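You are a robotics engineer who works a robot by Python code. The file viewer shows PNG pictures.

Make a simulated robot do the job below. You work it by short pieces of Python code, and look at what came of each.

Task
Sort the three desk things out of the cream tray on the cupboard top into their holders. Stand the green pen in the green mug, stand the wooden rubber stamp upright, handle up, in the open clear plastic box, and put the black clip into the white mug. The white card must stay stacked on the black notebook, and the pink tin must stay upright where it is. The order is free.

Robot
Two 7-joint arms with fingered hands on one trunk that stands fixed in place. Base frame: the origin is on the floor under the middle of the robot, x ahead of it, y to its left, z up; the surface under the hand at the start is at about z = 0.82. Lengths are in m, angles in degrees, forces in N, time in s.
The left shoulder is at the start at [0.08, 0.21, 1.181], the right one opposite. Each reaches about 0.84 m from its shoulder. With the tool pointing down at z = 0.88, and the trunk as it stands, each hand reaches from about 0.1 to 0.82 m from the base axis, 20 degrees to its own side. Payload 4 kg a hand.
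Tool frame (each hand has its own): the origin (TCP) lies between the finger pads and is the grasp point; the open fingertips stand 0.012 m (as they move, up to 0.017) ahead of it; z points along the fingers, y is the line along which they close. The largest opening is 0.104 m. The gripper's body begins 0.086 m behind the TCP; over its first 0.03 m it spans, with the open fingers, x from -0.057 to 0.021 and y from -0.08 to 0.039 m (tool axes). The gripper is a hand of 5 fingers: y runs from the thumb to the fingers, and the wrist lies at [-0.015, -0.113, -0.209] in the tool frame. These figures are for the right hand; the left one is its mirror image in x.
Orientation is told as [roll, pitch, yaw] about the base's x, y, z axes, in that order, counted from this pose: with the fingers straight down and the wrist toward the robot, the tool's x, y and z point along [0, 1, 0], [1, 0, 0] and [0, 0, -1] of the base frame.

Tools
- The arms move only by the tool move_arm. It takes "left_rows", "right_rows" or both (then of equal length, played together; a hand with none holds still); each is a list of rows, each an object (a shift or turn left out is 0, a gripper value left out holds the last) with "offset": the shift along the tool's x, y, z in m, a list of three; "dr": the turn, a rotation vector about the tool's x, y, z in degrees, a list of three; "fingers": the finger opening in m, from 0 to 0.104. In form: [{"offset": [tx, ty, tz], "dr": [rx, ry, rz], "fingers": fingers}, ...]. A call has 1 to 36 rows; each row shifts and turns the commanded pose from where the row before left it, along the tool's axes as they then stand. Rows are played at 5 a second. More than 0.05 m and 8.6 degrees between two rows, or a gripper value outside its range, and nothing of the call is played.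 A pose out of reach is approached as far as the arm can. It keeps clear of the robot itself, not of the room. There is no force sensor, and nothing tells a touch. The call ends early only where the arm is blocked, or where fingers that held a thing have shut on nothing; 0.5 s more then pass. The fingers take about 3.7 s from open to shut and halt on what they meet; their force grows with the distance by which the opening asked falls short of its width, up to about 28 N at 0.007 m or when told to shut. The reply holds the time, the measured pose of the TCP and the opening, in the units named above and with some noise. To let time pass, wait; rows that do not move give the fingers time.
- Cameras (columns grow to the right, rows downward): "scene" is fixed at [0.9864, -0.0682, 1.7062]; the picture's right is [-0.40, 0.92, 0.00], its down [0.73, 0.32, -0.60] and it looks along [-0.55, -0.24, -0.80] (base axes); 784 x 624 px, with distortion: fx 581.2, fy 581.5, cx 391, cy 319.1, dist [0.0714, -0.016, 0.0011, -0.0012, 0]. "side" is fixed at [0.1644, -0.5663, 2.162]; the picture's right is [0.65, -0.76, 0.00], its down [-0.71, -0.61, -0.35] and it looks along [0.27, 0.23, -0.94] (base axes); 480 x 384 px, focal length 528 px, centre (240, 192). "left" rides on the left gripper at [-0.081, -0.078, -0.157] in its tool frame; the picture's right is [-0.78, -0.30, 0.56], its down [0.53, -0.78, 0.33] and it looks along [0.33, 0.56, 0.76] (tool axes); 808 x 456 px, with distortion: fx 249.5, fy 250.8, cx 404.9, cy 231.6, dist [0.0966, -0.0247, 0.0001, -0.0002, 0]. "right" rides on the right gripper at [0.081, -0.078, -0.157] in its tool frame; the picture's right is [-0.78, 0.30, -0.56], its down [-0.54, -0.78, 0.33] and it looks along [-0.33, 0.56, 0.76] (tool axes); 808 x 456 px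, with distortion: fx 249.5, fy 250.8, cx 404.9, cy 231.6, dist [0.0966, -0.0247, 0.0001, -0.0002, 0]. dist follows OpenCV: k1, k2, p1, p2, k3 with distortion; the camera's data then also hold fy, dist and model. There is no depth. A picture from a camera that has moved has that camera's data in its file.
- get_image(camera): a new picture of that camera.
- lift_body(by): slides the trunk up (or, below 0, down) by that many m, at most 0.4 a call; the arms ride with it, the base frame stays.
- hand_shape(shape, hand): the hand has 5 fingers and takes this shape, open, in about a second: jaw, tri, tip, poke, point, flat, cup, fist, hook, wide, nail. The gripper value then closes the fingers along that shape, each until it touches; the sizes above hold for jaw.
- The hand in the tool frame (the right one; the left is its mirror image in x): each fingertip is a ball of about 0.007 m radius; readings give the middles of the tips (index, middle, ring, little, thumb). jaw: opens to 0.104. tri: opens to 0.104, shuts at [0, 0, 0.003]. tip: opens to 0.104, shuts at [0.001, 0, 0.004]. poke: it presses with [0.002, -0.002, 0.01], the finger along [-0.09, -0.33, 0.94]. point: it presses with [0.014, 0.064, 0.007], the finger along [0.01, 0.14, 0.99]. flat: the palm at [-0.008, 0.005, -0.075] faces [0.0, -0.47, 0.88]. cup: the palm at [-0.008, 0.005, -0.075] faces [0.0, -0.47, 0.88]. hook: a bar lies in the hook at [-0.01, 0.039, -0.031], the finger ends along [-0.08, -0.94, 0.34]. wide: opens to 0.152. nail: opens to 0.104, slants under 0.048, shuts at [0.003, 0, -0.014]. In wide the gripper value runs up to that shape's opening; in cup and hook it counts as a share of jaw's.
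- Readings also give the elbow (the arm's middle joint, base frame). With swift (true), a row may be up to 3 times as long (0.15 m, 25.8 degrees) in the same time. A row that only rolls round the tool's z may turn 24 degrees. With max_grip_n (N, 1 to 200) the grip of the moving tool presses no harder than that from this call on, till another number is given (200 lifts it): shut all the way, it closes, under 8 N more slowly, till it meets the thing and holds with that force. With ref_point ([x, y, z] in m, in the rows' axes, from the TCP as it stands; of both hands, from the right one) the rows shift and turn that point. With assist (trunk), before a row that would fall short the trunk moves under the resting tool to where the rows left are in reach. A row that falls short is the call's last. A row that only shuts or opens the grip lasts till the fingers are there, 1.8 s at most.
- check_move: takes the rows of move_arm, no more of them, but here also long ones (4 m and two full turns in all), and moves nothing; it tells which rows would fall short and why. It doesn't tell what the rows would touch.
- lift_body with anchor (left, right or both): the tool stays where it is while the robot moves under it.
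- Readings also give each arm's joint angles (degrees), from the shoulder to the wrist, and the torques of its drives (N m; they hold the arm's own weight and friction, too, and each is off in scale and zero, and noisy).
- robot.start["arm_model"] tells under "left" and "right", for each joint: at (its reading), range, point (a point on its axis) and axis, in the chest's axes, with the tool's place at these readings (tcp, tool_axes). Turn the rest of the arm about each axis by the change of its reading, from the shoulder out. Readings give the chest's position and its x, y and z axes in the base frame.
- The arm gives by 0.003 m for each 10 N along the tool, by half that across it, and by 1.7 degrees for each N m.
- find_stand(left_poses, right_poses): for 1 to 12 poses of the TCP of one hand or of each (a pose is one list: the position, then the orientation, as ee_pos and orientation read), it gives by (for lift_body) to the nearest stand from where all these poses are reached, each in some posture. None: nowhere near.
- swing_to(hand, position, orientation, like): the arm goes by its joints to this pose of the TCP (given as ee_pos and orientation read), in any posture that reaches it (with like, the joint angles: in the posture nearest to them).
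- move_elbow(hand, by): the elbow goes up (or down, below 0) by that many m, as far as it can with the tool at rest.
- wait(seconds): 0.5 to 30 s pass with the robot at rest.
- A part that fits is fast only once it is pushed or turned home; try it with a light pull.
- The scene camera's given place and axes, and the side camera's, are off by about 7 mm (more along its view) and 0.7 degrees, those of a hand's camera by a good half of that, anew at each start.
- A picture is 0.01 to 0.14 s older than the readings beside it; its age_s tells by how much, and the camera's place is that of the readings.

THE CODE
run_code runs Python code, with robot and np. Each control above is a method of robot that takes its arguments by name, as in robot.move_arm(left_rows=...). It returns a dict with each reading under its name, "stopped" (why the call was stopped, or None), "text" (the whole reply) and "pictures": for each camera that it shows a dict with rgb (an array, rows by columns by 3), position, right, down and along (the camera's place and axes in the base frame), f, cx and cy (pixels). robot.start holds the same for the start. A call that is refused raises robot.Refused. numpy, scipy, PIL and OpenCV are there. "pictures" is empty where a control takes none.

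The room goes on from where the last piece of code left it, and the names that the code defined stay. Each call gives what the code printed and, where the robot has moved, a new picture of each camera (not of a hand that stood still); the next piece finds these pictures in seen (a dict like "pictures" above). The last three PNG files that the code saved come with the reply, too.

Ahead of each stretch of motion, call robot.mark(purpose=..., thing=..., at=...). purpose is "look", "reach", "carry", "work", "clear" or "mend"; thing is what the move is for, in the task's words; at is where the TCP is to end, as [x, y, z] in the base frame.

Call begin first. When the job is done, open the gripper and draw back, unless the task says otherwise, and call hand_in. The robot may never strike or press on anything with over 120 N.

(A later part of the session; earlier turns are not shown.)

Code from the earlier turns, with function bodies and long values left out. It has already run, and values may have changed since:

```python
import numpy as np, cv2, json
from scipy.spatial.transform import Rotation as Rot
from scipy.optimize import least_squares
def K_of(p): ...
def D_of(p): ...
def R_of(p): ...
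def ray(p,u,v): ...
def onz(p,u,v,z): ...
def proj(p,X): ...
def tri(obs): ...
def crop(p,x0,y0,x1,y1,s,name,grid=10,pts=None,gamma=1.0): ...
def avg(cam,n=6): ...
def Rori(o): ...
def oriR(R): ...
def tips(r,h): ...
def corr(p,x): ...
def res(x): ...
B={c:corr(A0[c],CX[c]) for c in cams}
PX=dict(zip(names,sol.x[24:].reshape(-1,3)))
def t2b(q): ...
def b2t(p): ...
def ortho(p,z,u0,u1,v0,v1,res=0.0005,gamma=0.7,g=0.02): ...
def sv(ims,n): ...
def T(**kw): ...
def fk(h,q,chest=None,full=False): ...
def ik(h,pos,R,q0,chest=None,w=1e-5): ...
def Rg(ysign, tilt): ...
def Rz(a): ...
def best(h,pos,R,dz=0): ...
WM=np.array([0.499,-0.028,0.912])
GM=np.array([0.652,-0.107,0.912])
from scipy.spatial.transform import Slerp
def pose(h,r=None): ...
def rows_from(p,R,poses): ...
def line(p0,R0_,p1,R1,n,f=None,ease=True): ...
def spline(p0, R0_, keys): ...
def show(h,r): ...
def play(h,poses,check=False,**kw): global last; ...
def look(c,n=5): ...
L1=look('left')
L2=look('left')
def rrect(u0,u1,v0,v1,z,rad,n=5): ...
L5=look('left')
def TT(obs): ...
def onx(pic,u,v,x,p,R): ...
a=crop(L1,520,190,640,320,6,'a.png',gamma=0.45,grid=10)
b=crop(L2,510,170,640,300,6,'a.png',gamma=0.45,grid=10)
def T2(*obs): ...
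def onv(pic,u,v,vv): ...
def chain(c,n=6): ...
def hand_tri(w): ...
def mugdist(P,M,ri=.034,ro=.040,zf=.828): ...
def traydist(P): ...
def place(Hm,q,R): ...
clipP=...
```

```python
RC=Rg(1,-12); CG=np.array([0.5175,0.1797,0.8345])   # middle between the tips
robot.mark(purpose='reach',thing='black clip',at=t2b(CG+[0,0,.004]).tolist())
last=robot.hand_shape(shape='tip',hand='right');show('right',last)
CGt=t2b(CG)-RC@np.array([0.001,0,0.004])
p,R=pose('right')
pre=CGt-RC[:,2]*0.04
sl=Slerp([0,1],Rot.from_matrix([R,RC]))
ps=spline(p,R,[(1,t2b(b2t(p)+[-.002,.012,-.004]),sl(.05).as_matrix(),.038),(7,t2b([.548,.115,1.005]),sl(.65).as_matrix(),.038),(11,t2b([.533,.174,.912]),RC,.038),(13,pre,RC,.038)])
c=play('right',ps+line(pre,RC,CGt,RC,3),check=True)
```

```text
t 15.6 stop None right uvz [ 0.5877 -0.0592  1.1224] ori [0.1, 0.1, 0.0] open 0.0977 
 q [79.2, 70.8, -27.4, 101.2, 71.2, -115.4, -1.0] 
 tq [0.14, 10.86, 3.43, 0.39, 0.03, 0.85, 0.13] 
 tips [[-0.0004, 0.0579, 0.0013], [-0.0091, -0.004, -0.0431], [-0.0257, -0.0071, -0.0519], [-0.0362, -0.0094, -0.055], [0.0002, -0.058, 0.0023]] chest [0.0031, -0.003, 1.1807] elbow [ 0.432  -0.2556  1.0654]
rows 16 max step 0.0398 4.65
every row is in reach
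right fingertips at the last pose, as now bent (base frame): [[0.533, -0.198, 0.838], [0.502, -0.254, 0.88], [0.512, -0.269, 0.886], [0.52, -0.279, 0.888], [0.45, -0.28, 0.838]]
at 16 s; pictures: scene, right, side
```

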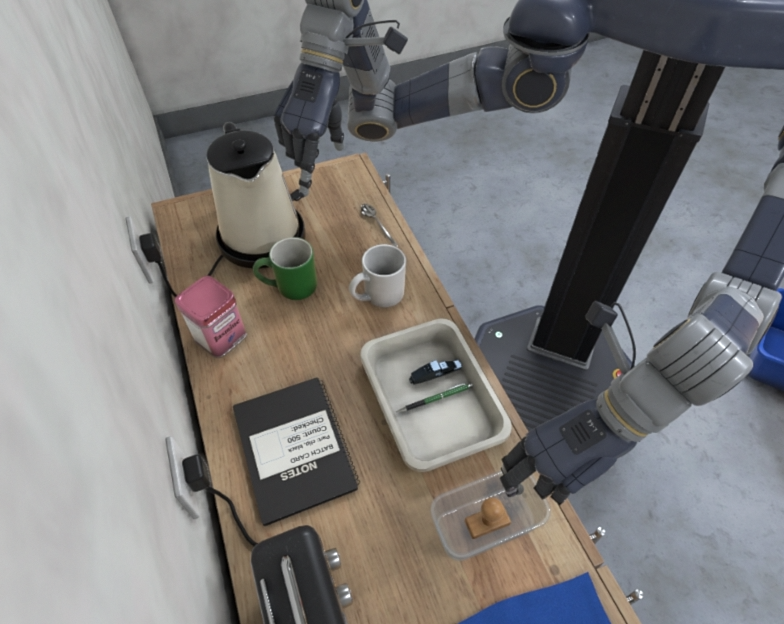

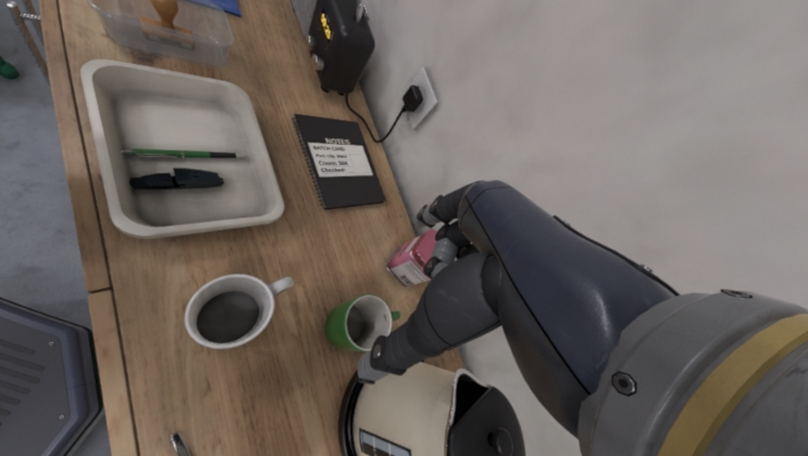

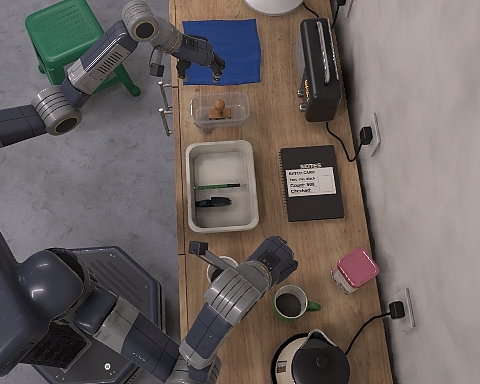

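```python
r=play('right',ps); r6=r
R6=look('right');L6=look('left');S6=look('scene')
mk=np.vstack([tips(r,'right'),[PX[n] for n in ['pgb','pring','pbs','pend']],t2b(clipP)])
crop(R6,290,190,520,370,5,'a.png',gamma=0.55,grid=10,pts=proj(R6,mk))
a=crop(L6,610,60,808,250,4,'b.png',gamma=0.55,grid=10,pts=proj(L6,mk))
b=crop(S6,360,290,500,442,5,'b.png',gamma=0.55,grid=10,pts=proj(S6,mk))
sv([a,b],'b.png')
```

```text
rows 13 max step 0.0398 4.65
t 20.7 stop None right uvz [0.5247 0.1774 0.8784] ori [12.2, 0.1, 44.8] open 0.0374 
 q [60.0, 49.5, -61.5, 84.3, 75.0, -83.3, -31.7] 
 tq [0.69, 9.71, 4.07, 3.36, 0.56, 0.63, 0.1] 
 tips [[0.0001, 0.0257, 0.0035], [-0.0087, -0.0039, -0.0467], [-0.0249, -0.0076, -0.0552], [-0.037, -0.0072, -0.0612], [-0.0001, -0.0263, 0.003]] chest [0.0036, -0.0019, 1.1809] elbow [ 0.4139 -0.1648  0.9773]
at 21 s; pictures: scene, right, side, a.png, b.png
```

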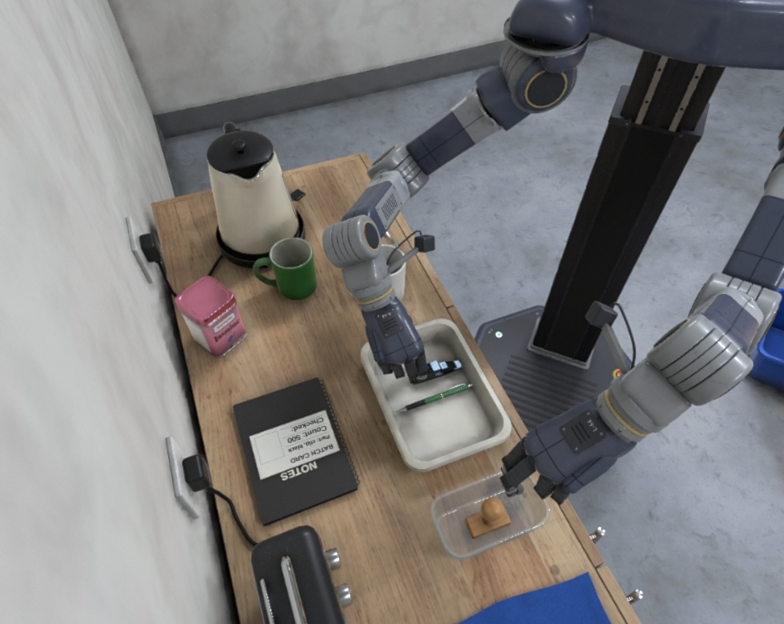

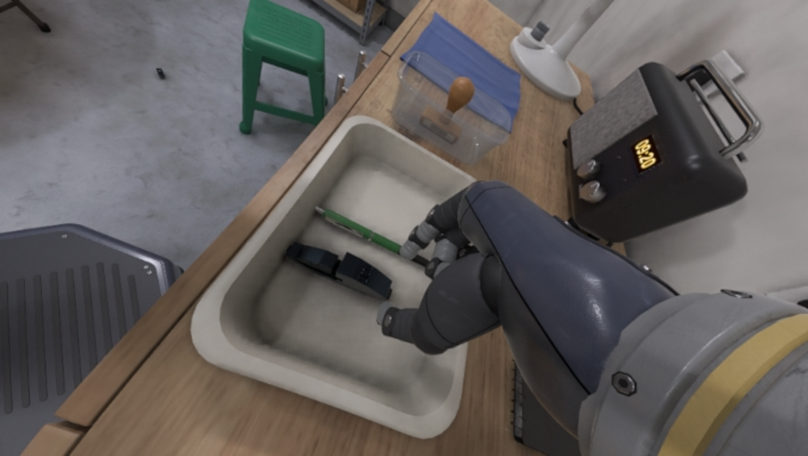

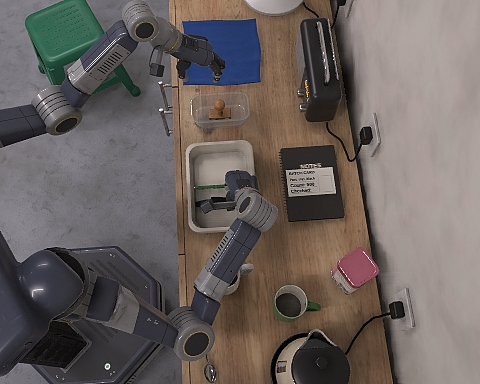

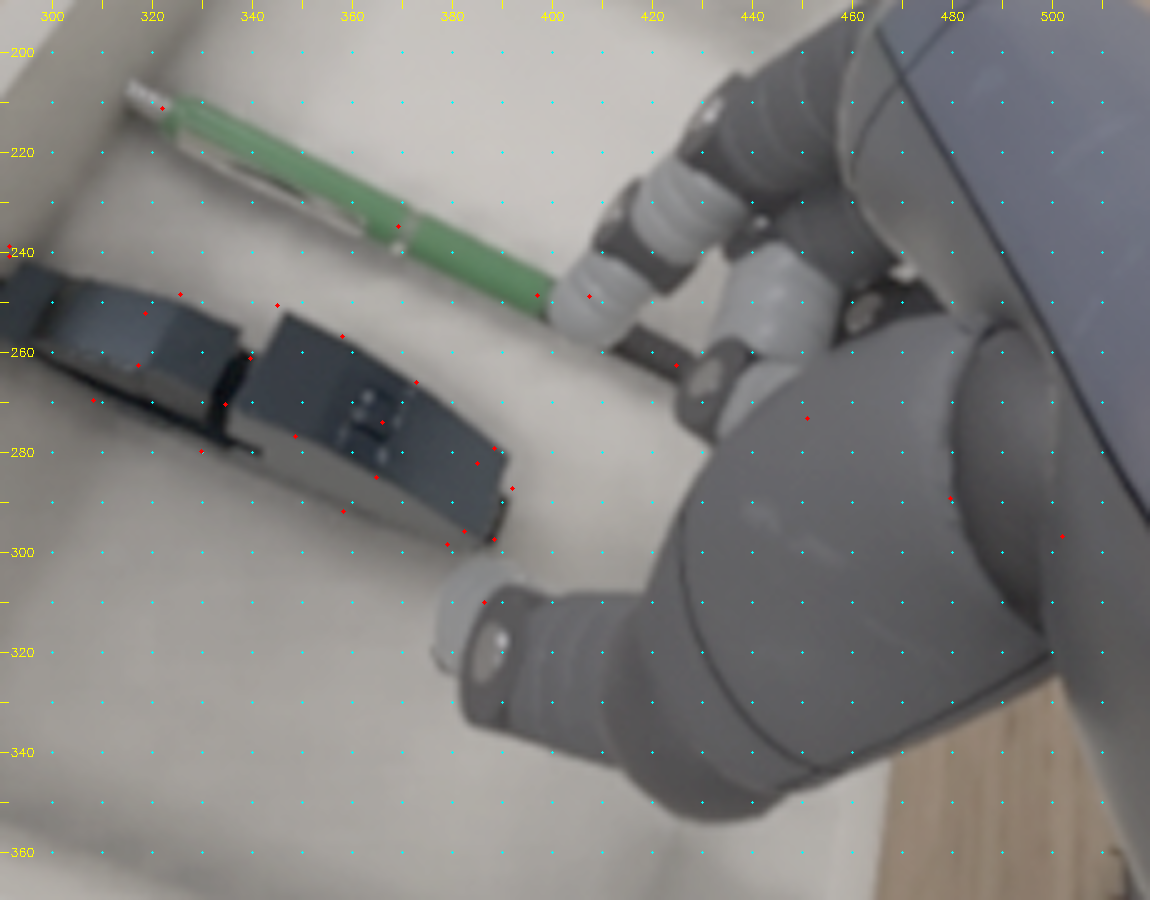

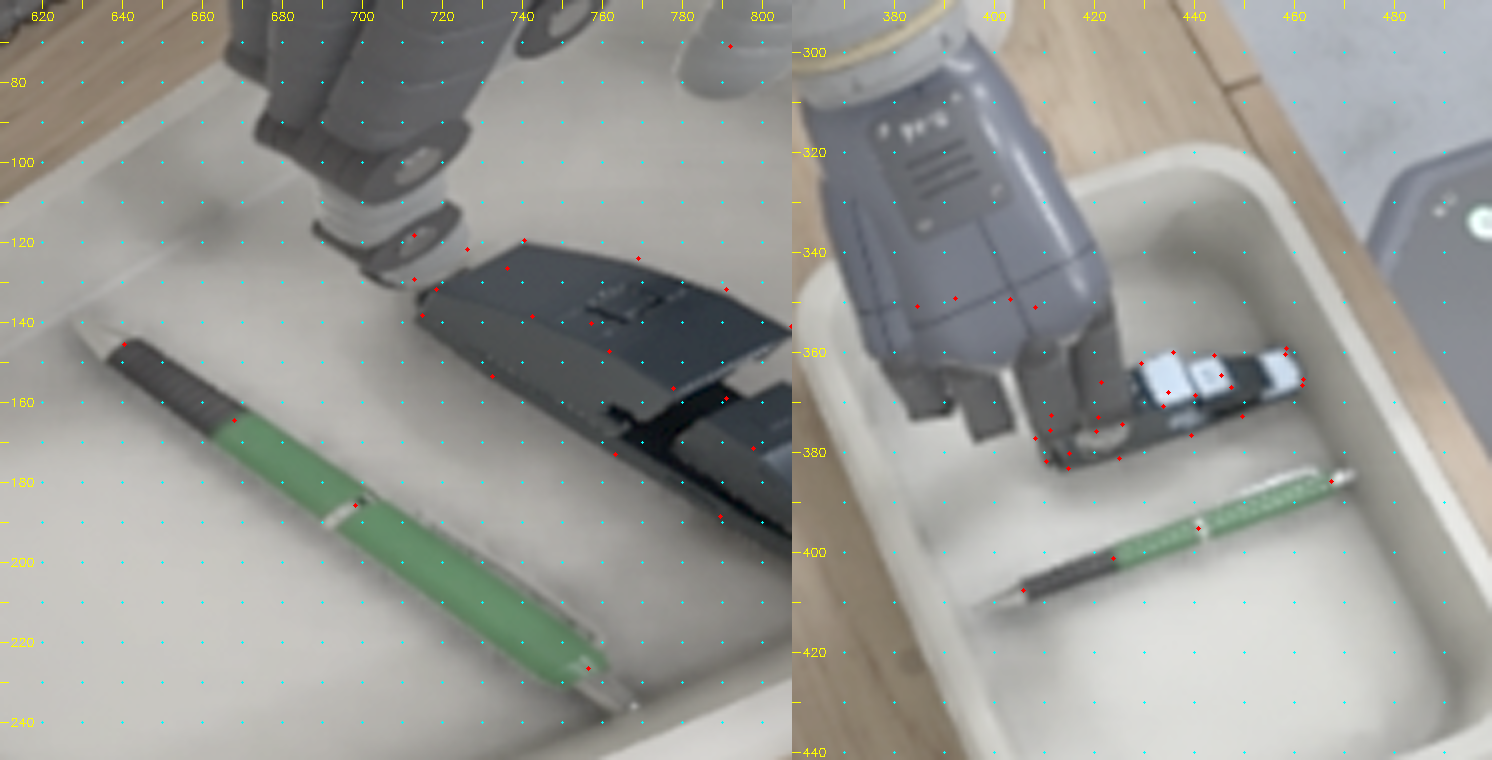

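```python
def armpts(h,q,r=None):
    r=last if r is None else r
    return b2t(fk(h,q,np.array(r['chest position']),True)[2])
qq,e=ik('right',CGt,RC,np.array(last['right_joint angles']));Pa=armpts('right',qq);print(qq,Pa)
fa=chain(Pa[2:6],12);cl=np.min(mugdist(fa,WM));print('arm axis to white mug',cl)
assert cl>0.07
CGt=t2b([0.5180,0.1800,0.8345])-RC@np.array([0.0,0,0.004])
ps=line(*pose('right'),CGt,RC,5,0.034)+[(CGt,RC,0.0)]
r=play('right',ps,max_grip_n=14); r7=r
R7=look('right');L7=look('left');S7=look('scene')
mk=np.vstack([tips(r,'right')[[0,4]]])
crop(R7,270,170,500,370,4,'a.png',gamma=0.55,grid=10,pts=proj(R7,mk))
a=crop(L7,610,60,808,250,4,'b.png',gamma=0.55,grid=10,pts=proj(L7,mk))
b=crop(S7,360,290,500,442,5,'b.png',gamma=0.55,grid=10,pts=proj(S7,mk))
sv([a,b],'b.png')
```

```text
[ 60.3424  45.2437 -64.0169  81.6307  72.2467 -79.2538 -35.641 ] [[ 0.2055 -0.0913  1.251 ]
 [ 0.2055 -0.0914  1.181 ]
 [ 0.2671 -0.1082  1.1177]
 [ 0.4003 -0.1634  0.9636]
 [ 0.4487 -0.0854  0.9981]
 [ 0.577   0.0676  1.0399]
 [ 0.5654  0.1097  0.9853]]
arm axis to white mug 0.09169078410098268
rows 6 max step 0.0106 0.08
t 24.3 stop None right uvz [0.5189 0.1826 0.8387] ori [11.6, -0.1, 44.8] open 0.0143 
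 q [60.8, 45.4, -64.7, 82.8, 72.1, -78.8, -35.1] 
 tq [0.57, 8.98, 4.32, 3.94, 0.58, 0.5, 0.12] 
 tips [[0.0007, 0.0139, 0.0044], [-0.0087, -0.003, -0.058], [-0.0248, -0.0061, -0.0637], [-0.0369, -0.0065, -0.07], [0.0005, -0.0123, 0.0034]] chest [0.0036, -0.0018, 1.181] elbow [ 0.3994 -0.1655  0.965 ]
at 24 s; pictures: scene, right, side, a.png, b.png
```

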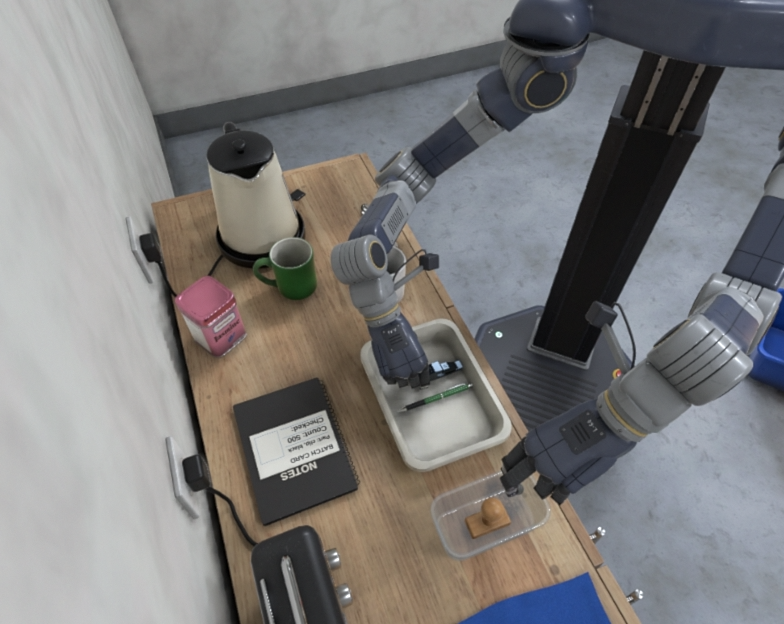

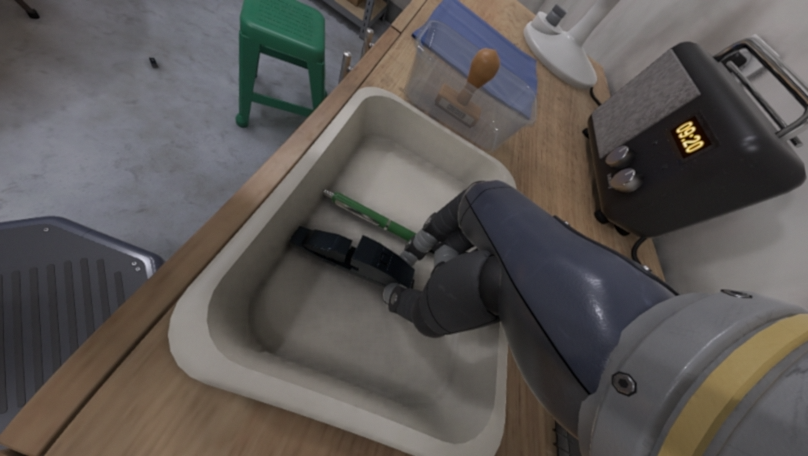

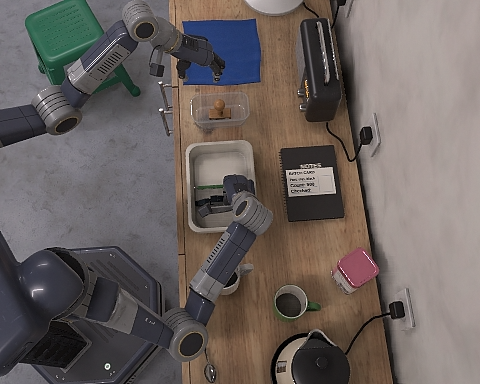

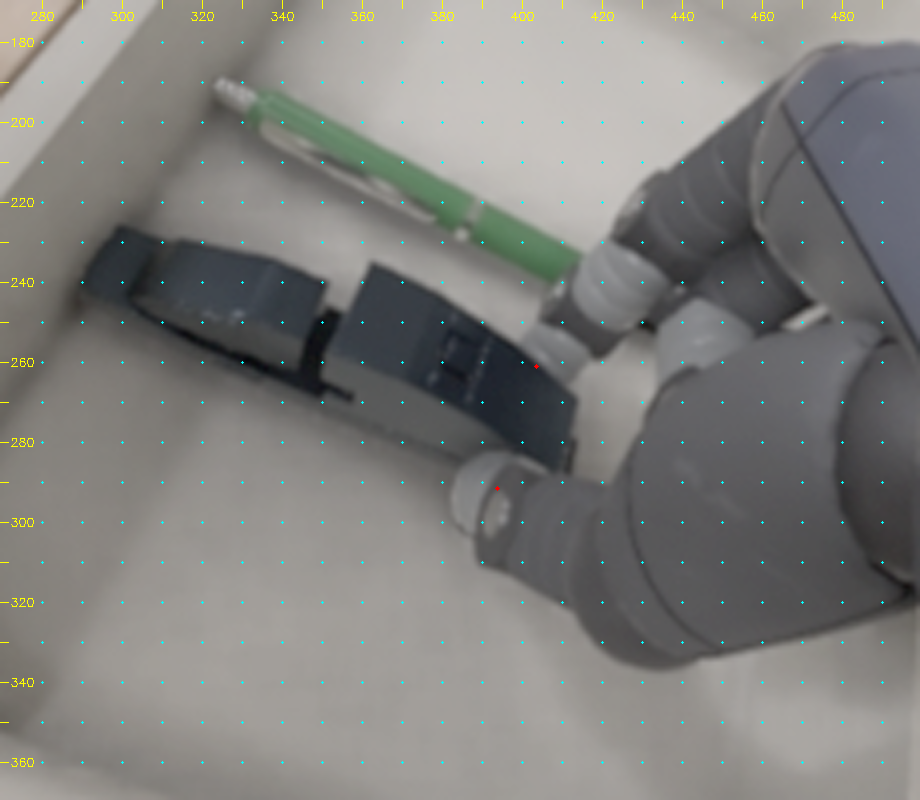

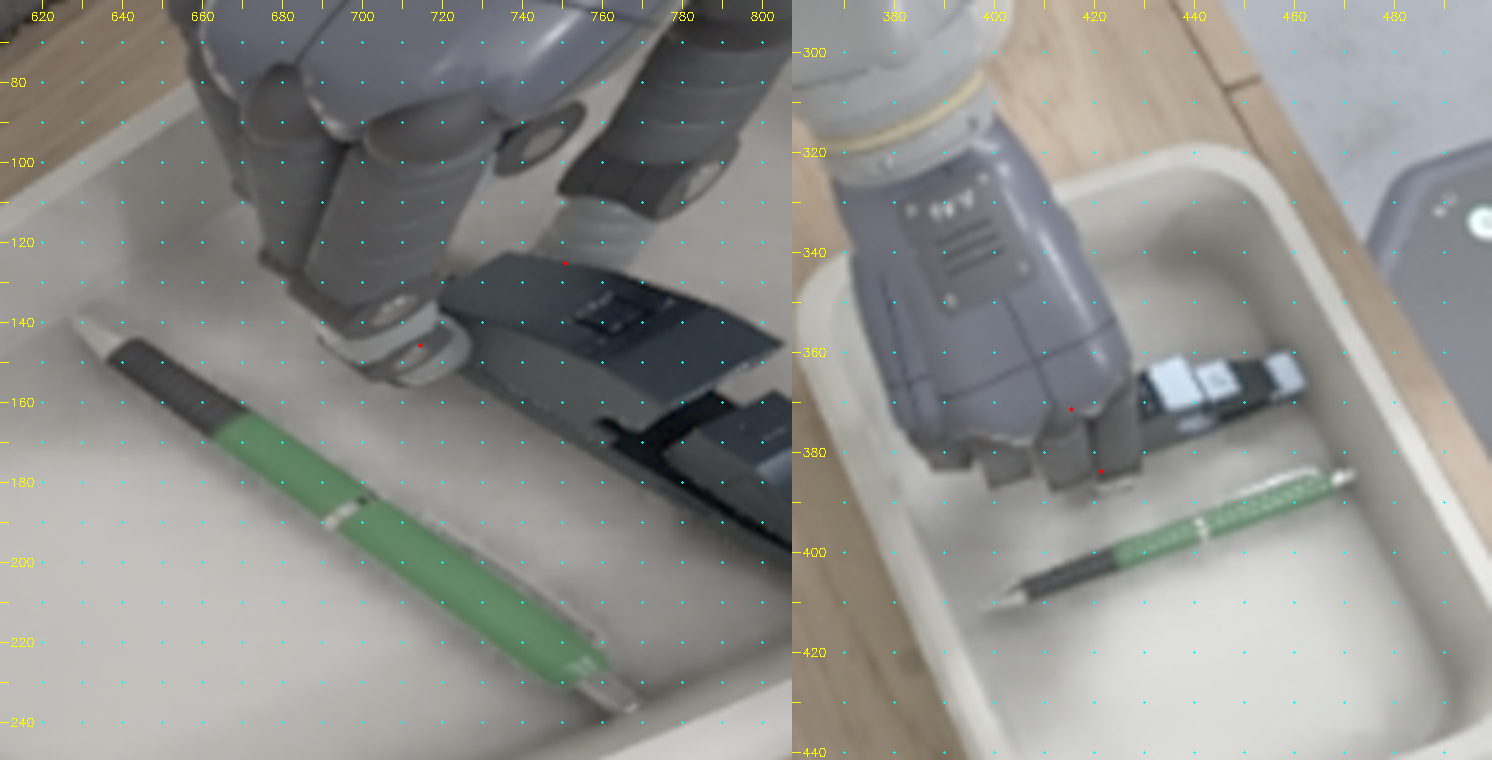

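```python
p,R=pose('right');q=b2t(p)
ct=(t2b(clipP+[0,.002,0])-p)@R   # clip in the tool frame
for psi in [-40,-50,-60]:
    RW=Rz(psi)@Rg(1,58);sl=Slerp([0,1],Rot.from_matrix([R,RW]));S=lambda t:sl(t).as_matrix()
    keys=[(1,t2b(q+[.001,0,.006]),R,None),(3,t2b(q+[.004,0,.03]),S(.02),None),(6,t2b([.522,.175,.915]),S(.12),None),(12,t2b([.512,.09,1.015]),S(.6),None),(18,t2b(WM+[0,0,.11]),RW,None),(24,t2b(WM+[0,0,.005]),RW,None)]
    c=play('right',spline(p,R,keys),check=True)
```

```text
rows 24 max step 0.0264 6.32
right hand would fall short: row 16, 17, 18, 19, 20, 21, 22, 23, 24 (row 16: the arm would meet the robot's body; short by 0.006 m and 1.0 degrees; another posture of the arm reaches the last pose; with assist the robot looks for a place from which the rows are in reach)
right fingertips at the last pose, as now bent (base frame): [[0.349, -0.377, 0.915], [0.327, -0.331, 0.956], [0.324, -0.334, 0.973], [0.325, -0.336, 0.986], [0.322, -0.378, 0.915]]
rows 24 max step 0.0264 6.7
every row is in reach
right fingertips at the last pose, as now bent (base frame): [[0.348, -0.379, 0.915], [0.335, -0.33, 0.956], [0.332, -0.332, 0.973], [0.331, -0.335, 0.986], [0.322, -0.376, 0.915]]
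rows 24 max step 0.0264 7.14
right hand would fall short: row 17, 18 (row 17: the arm would meet the robot's body; short by 0.005 m and 2.0 degrees; another posture of the arm reaches the last pose; with assist the robot looks for a place from which the rows are in reach)
right fingertips at the last pose, as now bent (base frame): [[0.347, -0.381, 0.915], [0.342, -0.331, 0.956], [0.339, -0.333, 0.973], [0.338, -0.335, 0.986], [0.322, -0.374, 0.915]]
at 24 s; pictures: scene, side
```

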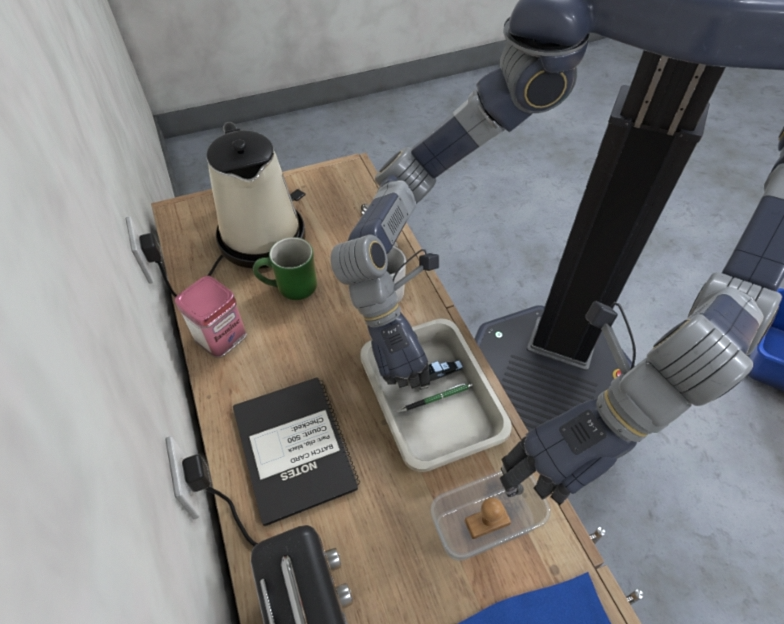

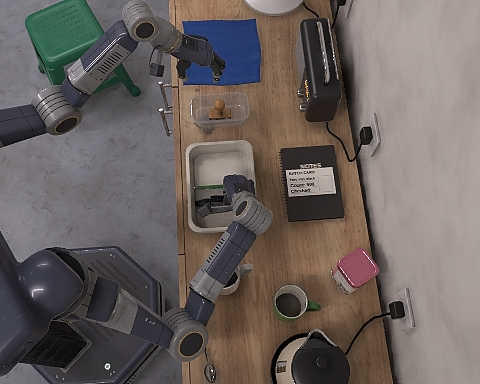

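```python
robot.mark(purpose='carry',thing='black clip',at=t2b(WM+[0,0,.005]).tolist())
last=robot.lift_body(by=0.11);show('right',last);r8=last
R8=look('right');L8=look('left');S8=look('scene')
p,R=pose('right');mk=p+ct@R.T
a=crop(R8,270,190,470,350,4,'a.png',gamma=0.55,grid=10,pts=proj(R8,mk))
p7,R7_=pose('right',r7)
b=crop(R7,270,190,470,350,4,'a.png',gamma=0.55,grid=10,pts=proj(R7,p7+ct@R7_.T))
sv([b,a],'a.png')
```

```text
t 26.2 stop None right uvz [0.5199 0.1819 0.9486] ori [11.6, -0.1, 44.8] open 0.0143 
 q [61.1, 45.6, -65.2, 82.8, 72.5, -78.6, -35.0] 
 tq [0.06, 9.6, 4.26, 3.93, 0.76, 0.51, 0.19] 
 tips [[0.0007, 0.0139, 0.0044], [-0.0092, -0.0024, -0.0592], [-0.025, -0.0035, -0.0653], [-0.0369, -0.0065, -0.07], [0.0005, -0.0123, 0.0034]] chest [0.0048, -0.0012, 1.2897] elbow [ 0.3998 -0.1652  1.0764]
at 26 s; pictures: scene, right, left, side, a.png
```

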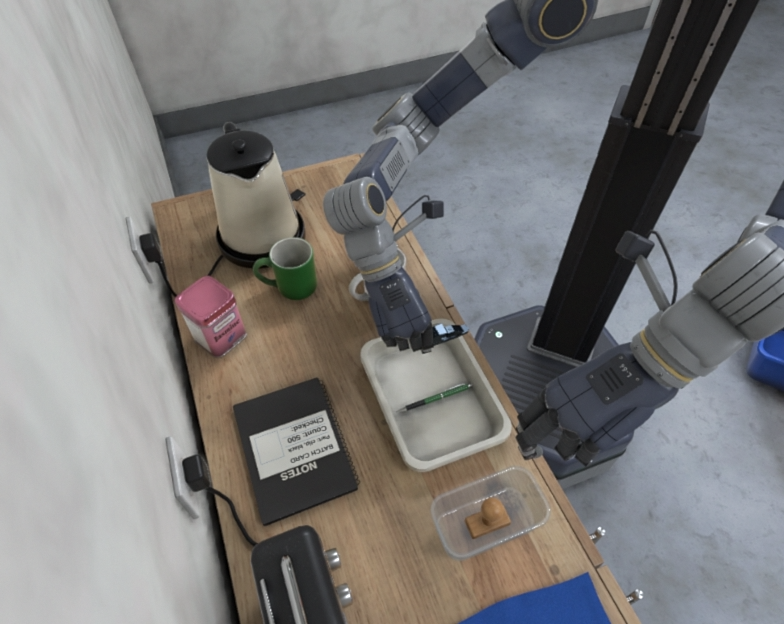

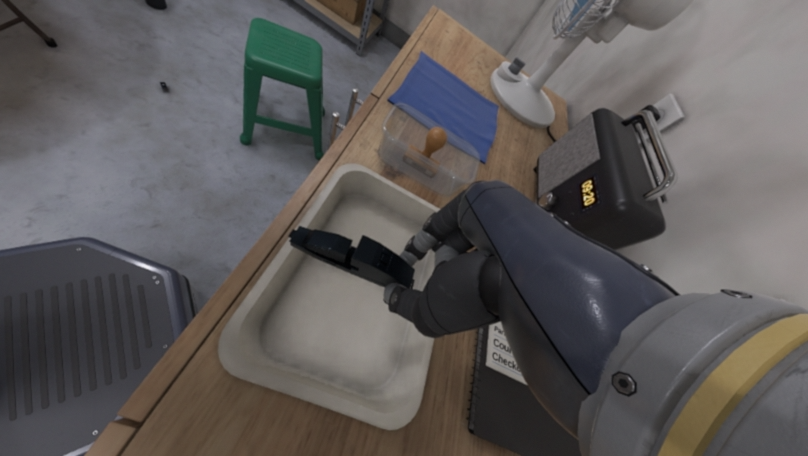

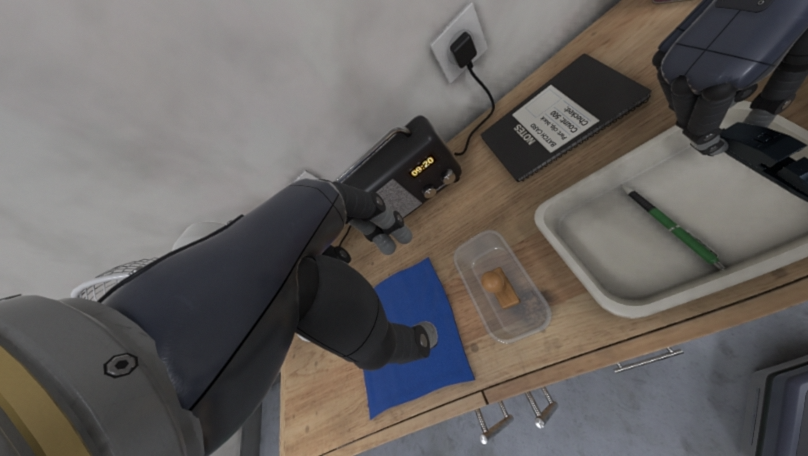

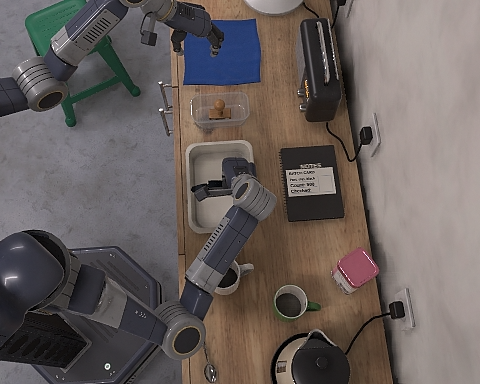

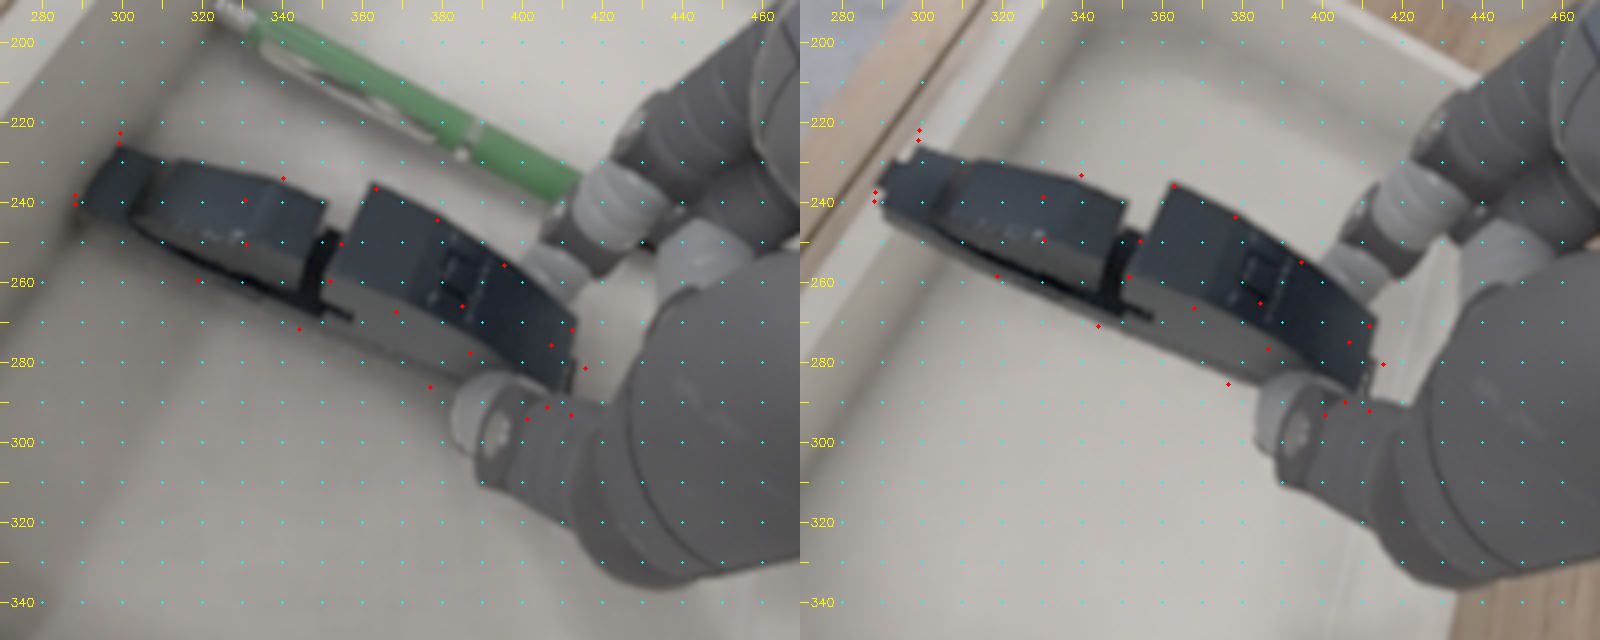

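```python
def hand_tip(w):
    t=w/2+.007;k=(t-.0195)
    return np.vstack([chain([[.0005,t,.004,.0075],[.002,t+.007,-.010,.0085],[.005,.036+.35*k,-.030,.0095],[.011,.025,-.072,.012],[.008,-.02,-.13,.014]]),
     chain([[-.009,-.003,-.05,.007],[-.009,.0,-.028,.0085],[-.010,.024,-.025,.0095],[-.009,.028,-.068,.012]]),
     chain([[0,-t,.003,.008],[0,-t-.012,-.018,.010],[0,-.036-.3*k,-.05,.015],[0,-.035,-.10,.02]]),
     chain([[-.028,.021,-.065,.01],[-.028,.02,-.03,.0095],[-.026,-.003,-.035,.008],[-.025,-.007,-.06,.007]]),
     chain([[-.046,-.02,-.125,.012],[-.046,.016,-.076,.012],[-.043,.012,-.038,.0095],[-.039,-.006,-.043,.008],[-.036,-.007,-.065,.007]]),
     chain([[-.015,-.03,-.12,.03],[-.015,-.07,-.155,.04],[-.015,-.113,-.209,.05]]),[[.081,-.078,-.157,.025]]])
Hm=hand_tip(.026)
psi=-50
for be in [40,45,50,55,60]:
    Rm=Rz(psi)@Rg(1,be)
    for dz in [0.0,0.003,0.006,0.009]:
        bb=None
        for du in np.arange(-.016,.02,.001):
          for dv in np.arange(-.02,.016,.001):
            q=WM+[du,dv,dz]
            c1=np.min(mugdist(place(Hm,q,Rm),WM)-Hm[:,3]);c2=np.min(.034-np.hypot(*(place(ct,q,Rm)-WM)[:,:2].T))
            if bb is None or min(c1,c2)>bb[0]: bb=(min(c1,c2),c1,c2,du,dv,place(ct,q,Rm)[:,2].min())
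        print(be,dz,np.round(bb,4))
```

```text
40 0.0 [-0.0002 -0.0002  0.001   0.009  -0.01    0.8397]
40 0.003 [ 0.0007  0.0007  0.001   0.009  -0.01    0.8427]
40 0.006 [ 0.001   0.0012  0.001   0.009  -0.01    0.8457]
40 0.009 [ 0.0018  0.0018  0.0022  0.009  -0.012   0.8487]
45 0.0 [ 0.0004  0.0004  0.0029  0.006  -0.007   0.8363]
45 0.003 [ 0.0023  0.0023  0.0029  0.006  -0.007   0.8393]
45 0.006 [ 0.0029  0.0036  0.0029  0.006  -0.007   0.8423]
45 0.009 [ 0.004   0.004   0.0043  0.007  -0.008   0.8453]
50 0.0 [-0.0002 -0.0002  0.0092  0.006  -0.007   0.8334]
50 0.003 [ 0.0021  0.0021  0.0064  0.004  -0.005   0.8364]
50 0.006 [ 0.0042  0.0042  0.0064  0.004  -0.005   0.8394]
50 0.009 [ 0.006   0.006   0.0064  0.004  -0.005   0.8424]
55 0.0 [-0.0009 -0.0009  0.0095  0.006  -0.008   0.8312]
55 0.003 [ 0.0014  0.0014  0.0104  0.006  -0.007   0.8342]
55 0.006 [ 0.0038  0.0038  0.0118  0.004  -0.005   0.8372]
55 0.009 [ 0.0062  0.0062  0.0105  0.003  -0.004   0.8402]
60 0.0 [-0.0018 -0.0018  0.0059  0.009  -0.011   0.8296]
60 0.003 [ 0.0008  0.0008  0.0085  0.007  -0.009   0.8326]
60 0.006 [ 0.0032  0.0032  0.011   0.005  -0.007   0.8356]
60 0.009 [ 0.0056  0.0056  0.0131  0.004  -0.005   0.8386]
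at 26 s; pictures: none, as the robot has not moved
```

```python
p,R=pose('right');q=b2t(p)
RW=Rz(-50)@Rg(1,54);WT=WM+[.004,-.005,.006]
sl=Slerp([0,1],Rot.from_matrix([R,RW]));S=lambda t:sl(t).as_matrix()
keys=[(1,t2b(q+[0,-.005,.005]),S(.035),None),(6,t2b([.516,.095,1.012]),S(.47),None),(11,t2b(WT+[.003,.015,.108]),S(.9),None),(14,t2b(WT+[0,0,.092]),RW,None)]
ps=spline(p,R,keys)
print([round(float(np.min(mugdist(place(ct,b2t(P),RR),WM))),3) for P,RR,f in ps])
c=play('right',ps+line(ps[-1][0],RW,t2b(WT),RW,5),check=True)
assert 'every row' in c['text']
r=play('right',ps);r9=r
def circ(M,rad,z=None,n=24): a=np.linspace(0,2*np.pi,n,endpoint=False);return np.c_[M[0]+rad*np.cos(a),M[1]+rad*np.sin(a),np.full(n,M[2] if z is None else z)]
R9=look('right');S9=look('scene');D9=look('side')
p,R=pose('right');mk=np.vstack([p+ct[:4]@R.T,t2b(circ(WM,.040)),tips(r,'right')[[0,4]]])
a=crop(R9,180,140,480,360,4,'a.png',gamma=0.6,grid=10,pts=proj(R9,mk))
a=crop(S9,340,180,460,310,6,'b.png',gamma=0.6,grid=10,pts=proj(S9,mk))
b=crop(D9,180,222,260,300,10,'b.png',gamma=0.6,grid=10,pts=proj(D9,mk))
sv([a,b],'b.png')
```

```text
[0.158, 0.15, 0.139, 0.129, 0.118, 0.106, 0.09, 0.072, 0.053, 0.041, 0.036, 0.033, 0.029, 0.022]
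rows 19 max step 0.0274 7.02
every row is in reach
right fingertips at the last pose, as now bent (base frame): [[0.347, -0.384, 0.916], [0.334, -0.337, 0.961], [0.332, -0.341, 0.977], [0.33, -0.344, 0.99], [0.321, -0.38, 0.916]]
rows 14 max step 0.0274 7.02
t 29.4 stop None right uvz [ 0.5037 -0.0327  1.0115] ori [-54.0, 0.1, -4.7] open 0.0142 
 q [96.2, 47.2, -128.0, 131.9, -27.1, -101.5, 22.0] 
 tq [-0.25, 4.74, 3.52, 3.61, -1.12, 0.04, 0.22] 
 tips [[0.0007, 0.0139, 0.0044], [-0.0092, -0.0024, -0.0592], [-0.025, -0.0035, -0.0653], [-0.0369, -0.0065, -0.07], [0.0002, -0.0123, 0.0029]] chest [0.0037, -0.0003, 1.289] elbow [ 0.3369 -0.2785  1.0976]
at 29 s; pictures: scene, right, side, a.png, b.png
```

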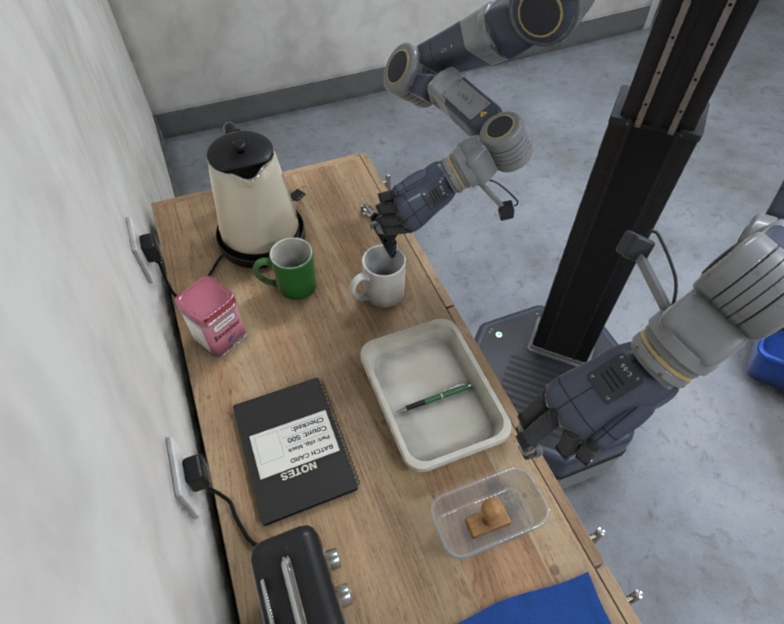

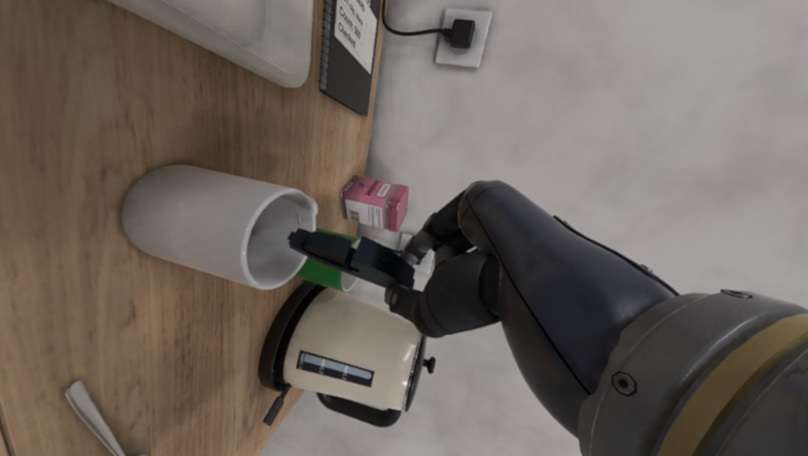

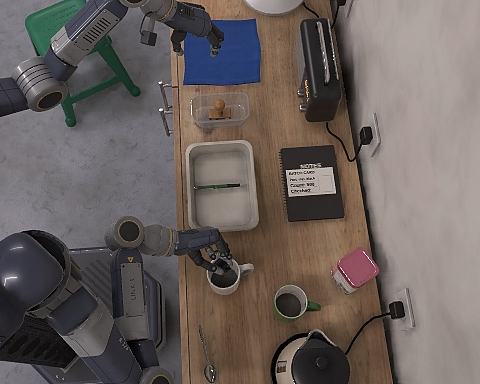

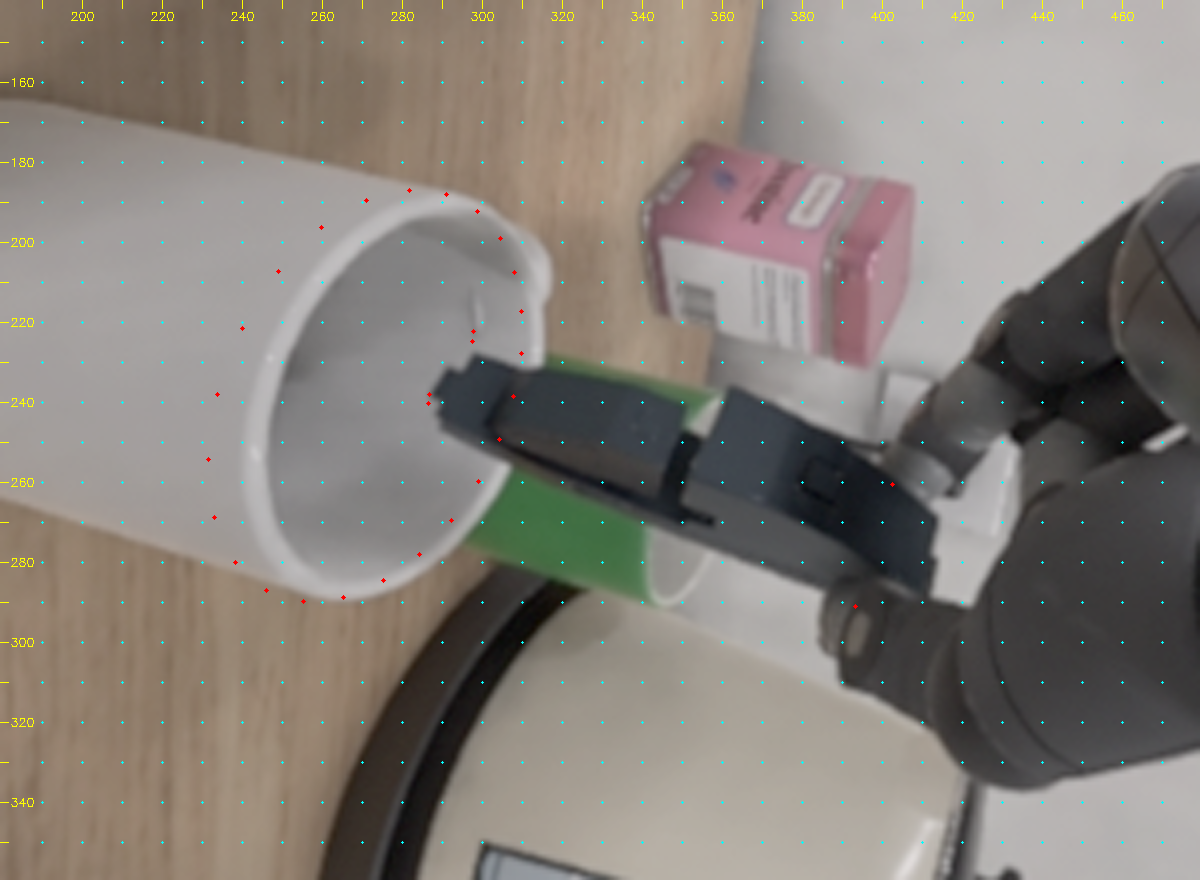

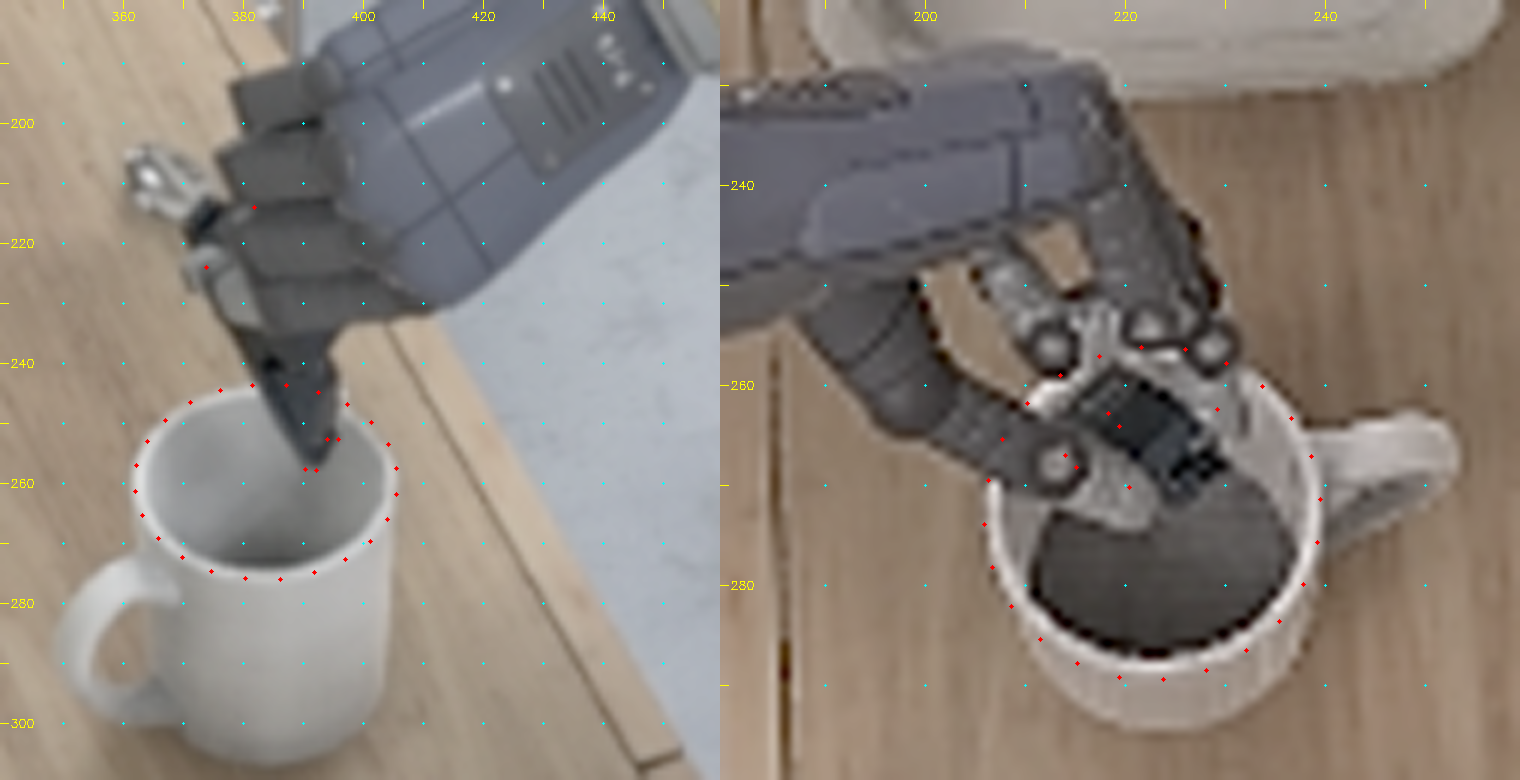

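```python
def fitrim(obs,x0):
    def f(x):
        o=[]
        for pic,uv,w in obs:
            c=proj(pic,t2b(circ(x,x[3],n=720)));uv=np.array(uv,float);cen=c.mean(0)
            d=np.linalg.norm(c[None]-uv[:,None],axis=2);i=d.argmin(1)
            t=c[(i+1)%720]-c[i-1];t/=np.linalg.norm(t,axis=1)[:,None];e=uv-c[i]
            o+=list(w*(t[:,0]*e[:,1]-t[:,1]*e[:,0]))
        return np.array(o)
    so=least_squares(f,x0,x_scale=.01,diff_step=1e-4);return so.x,np.sqrt(np.mean(so.fun**2))
ow=[(R9,[(243,252),(247,229),(258,208),(272,196),(288,190.5),(300,193),(309,204),(314,222),(305,258),(293,274),(278,285),(262,287.5),(250,279),(244.5,267)],1),
(B['right'],[(186,314),(192,296),(210,280),(236,275),(258,281),(271,297),(271,312),(260,331),(240,343),(218,346),(198,339),(188,326)],1),
(S9,[(362.5,260),(368,250),(383,244.8),(398,248),(404.5,258),(399,269.5),(383,275),(368,270)],1),
(D9,[(207.3,272),(212,283),(223.5,288),(235,282),(239.2,272),(235,261.5)],1)]
xw,e=fitrim(ow,np.r_[WM,.038]);print(xw,e)
og=[(R9,[(341.5,272),(342,284),(346,290),(352,286),(357,278),(353,245),(358,239)],1),
(B['right'],[(345.5,322),(350,304),(368,295.3),(384,303),(390.3,320),(387,335),(365,349.5),(351,341)],1),
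(S9,[(270,254),(276,243),(292,237.7),(306,241),(311.5,251),(305,262.5),(289,267.8),(275,263.5)],1),
(D9,[(274.5,300),(279,289),(290,285),(301.5,289.5),(306.5,301),(302,312),(291,317),(279.5,312)],1)]
xg,e=fitrim(og,np.r_[GM,.038]);print(xg,e)
```

```text
[ 0.5001 -0.0269  0.9164  0.038 ] 0.8277120144248419
[ 0.6521 -0.1053  0.916   0.0375] 0.5376495039146867
at 29 s; pictures: none, as the robot has not moved
```

```python
WM=np.array([0.500,-0.027,0.917]);GM=np.array([0.652,-0.1055,0.917])
WT=WM+[.005,-.006,.006]
r=play('right',line(*pose('right'),t2b(WT),RW,8));r10=r
R10=look('right');S10=look('scene');D10=look('side')
p,R=pose('right');mk=np.vstack([p+ct[:4]@R.T,t2b(circ(WM,.038)),tips(r,'right')[[0,4]]])
print(b2t(p+ct[:4]@R.T), np.min(mugdist(place(Hm,b2t(p),R),WM)-Hm[:,3]))
a=crop(R10,280,160,520,370,4,'a.png',gamma=0.6,grid=10,pts=proj(R10,mk))
a=crop(S10,340,180,460,310,6,'b.png',gamma=0.6,grid=10,pts=proj(S10,mk))
b=crop(D10,180,222,260,300,10,'b.png',gamma=0.6,grid=10,pts=proj(D10,mk))
sv([a,b],'b.png')
```

```text
rows 8 max step 0.0144 0.05
t 31.2 stop None right uvz [ 0.5057 -0.033   0.9204] ori [-54.0, 0.2, -4.8] open 0.0142 
 q [92.1, 50.3, -140.2, 117.5, -29.1, -95.8, 41.9] 
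 tq [0.29, 5.67, 3.38, 4.22, -1.03, -0.2, 0.2] 
 tips [[0.0007, 0.0139, 0.0044], [-0.0092, -0.0024, -0.0592], [-0.025, -0.0035, -0.0653], [-0.0369, -0.0065, -0.07], [0.0002, -0.0123, 0.0029]] chest [0.0036, -0.0005, 1.2889] elbow [ 0.3567 -0.2785  1.1109]
[[ 0.484  -0.0204  0.8401]
 [ 0.4947 -0.0114  0.84  ]
 [ 0.4816 -0.0176  0.8417]
 [ 0.4923 -0.0086  0.8416]] 0.0014329981795641582
at 31 s; pictures: scene, right, side, a.png, b.png
```

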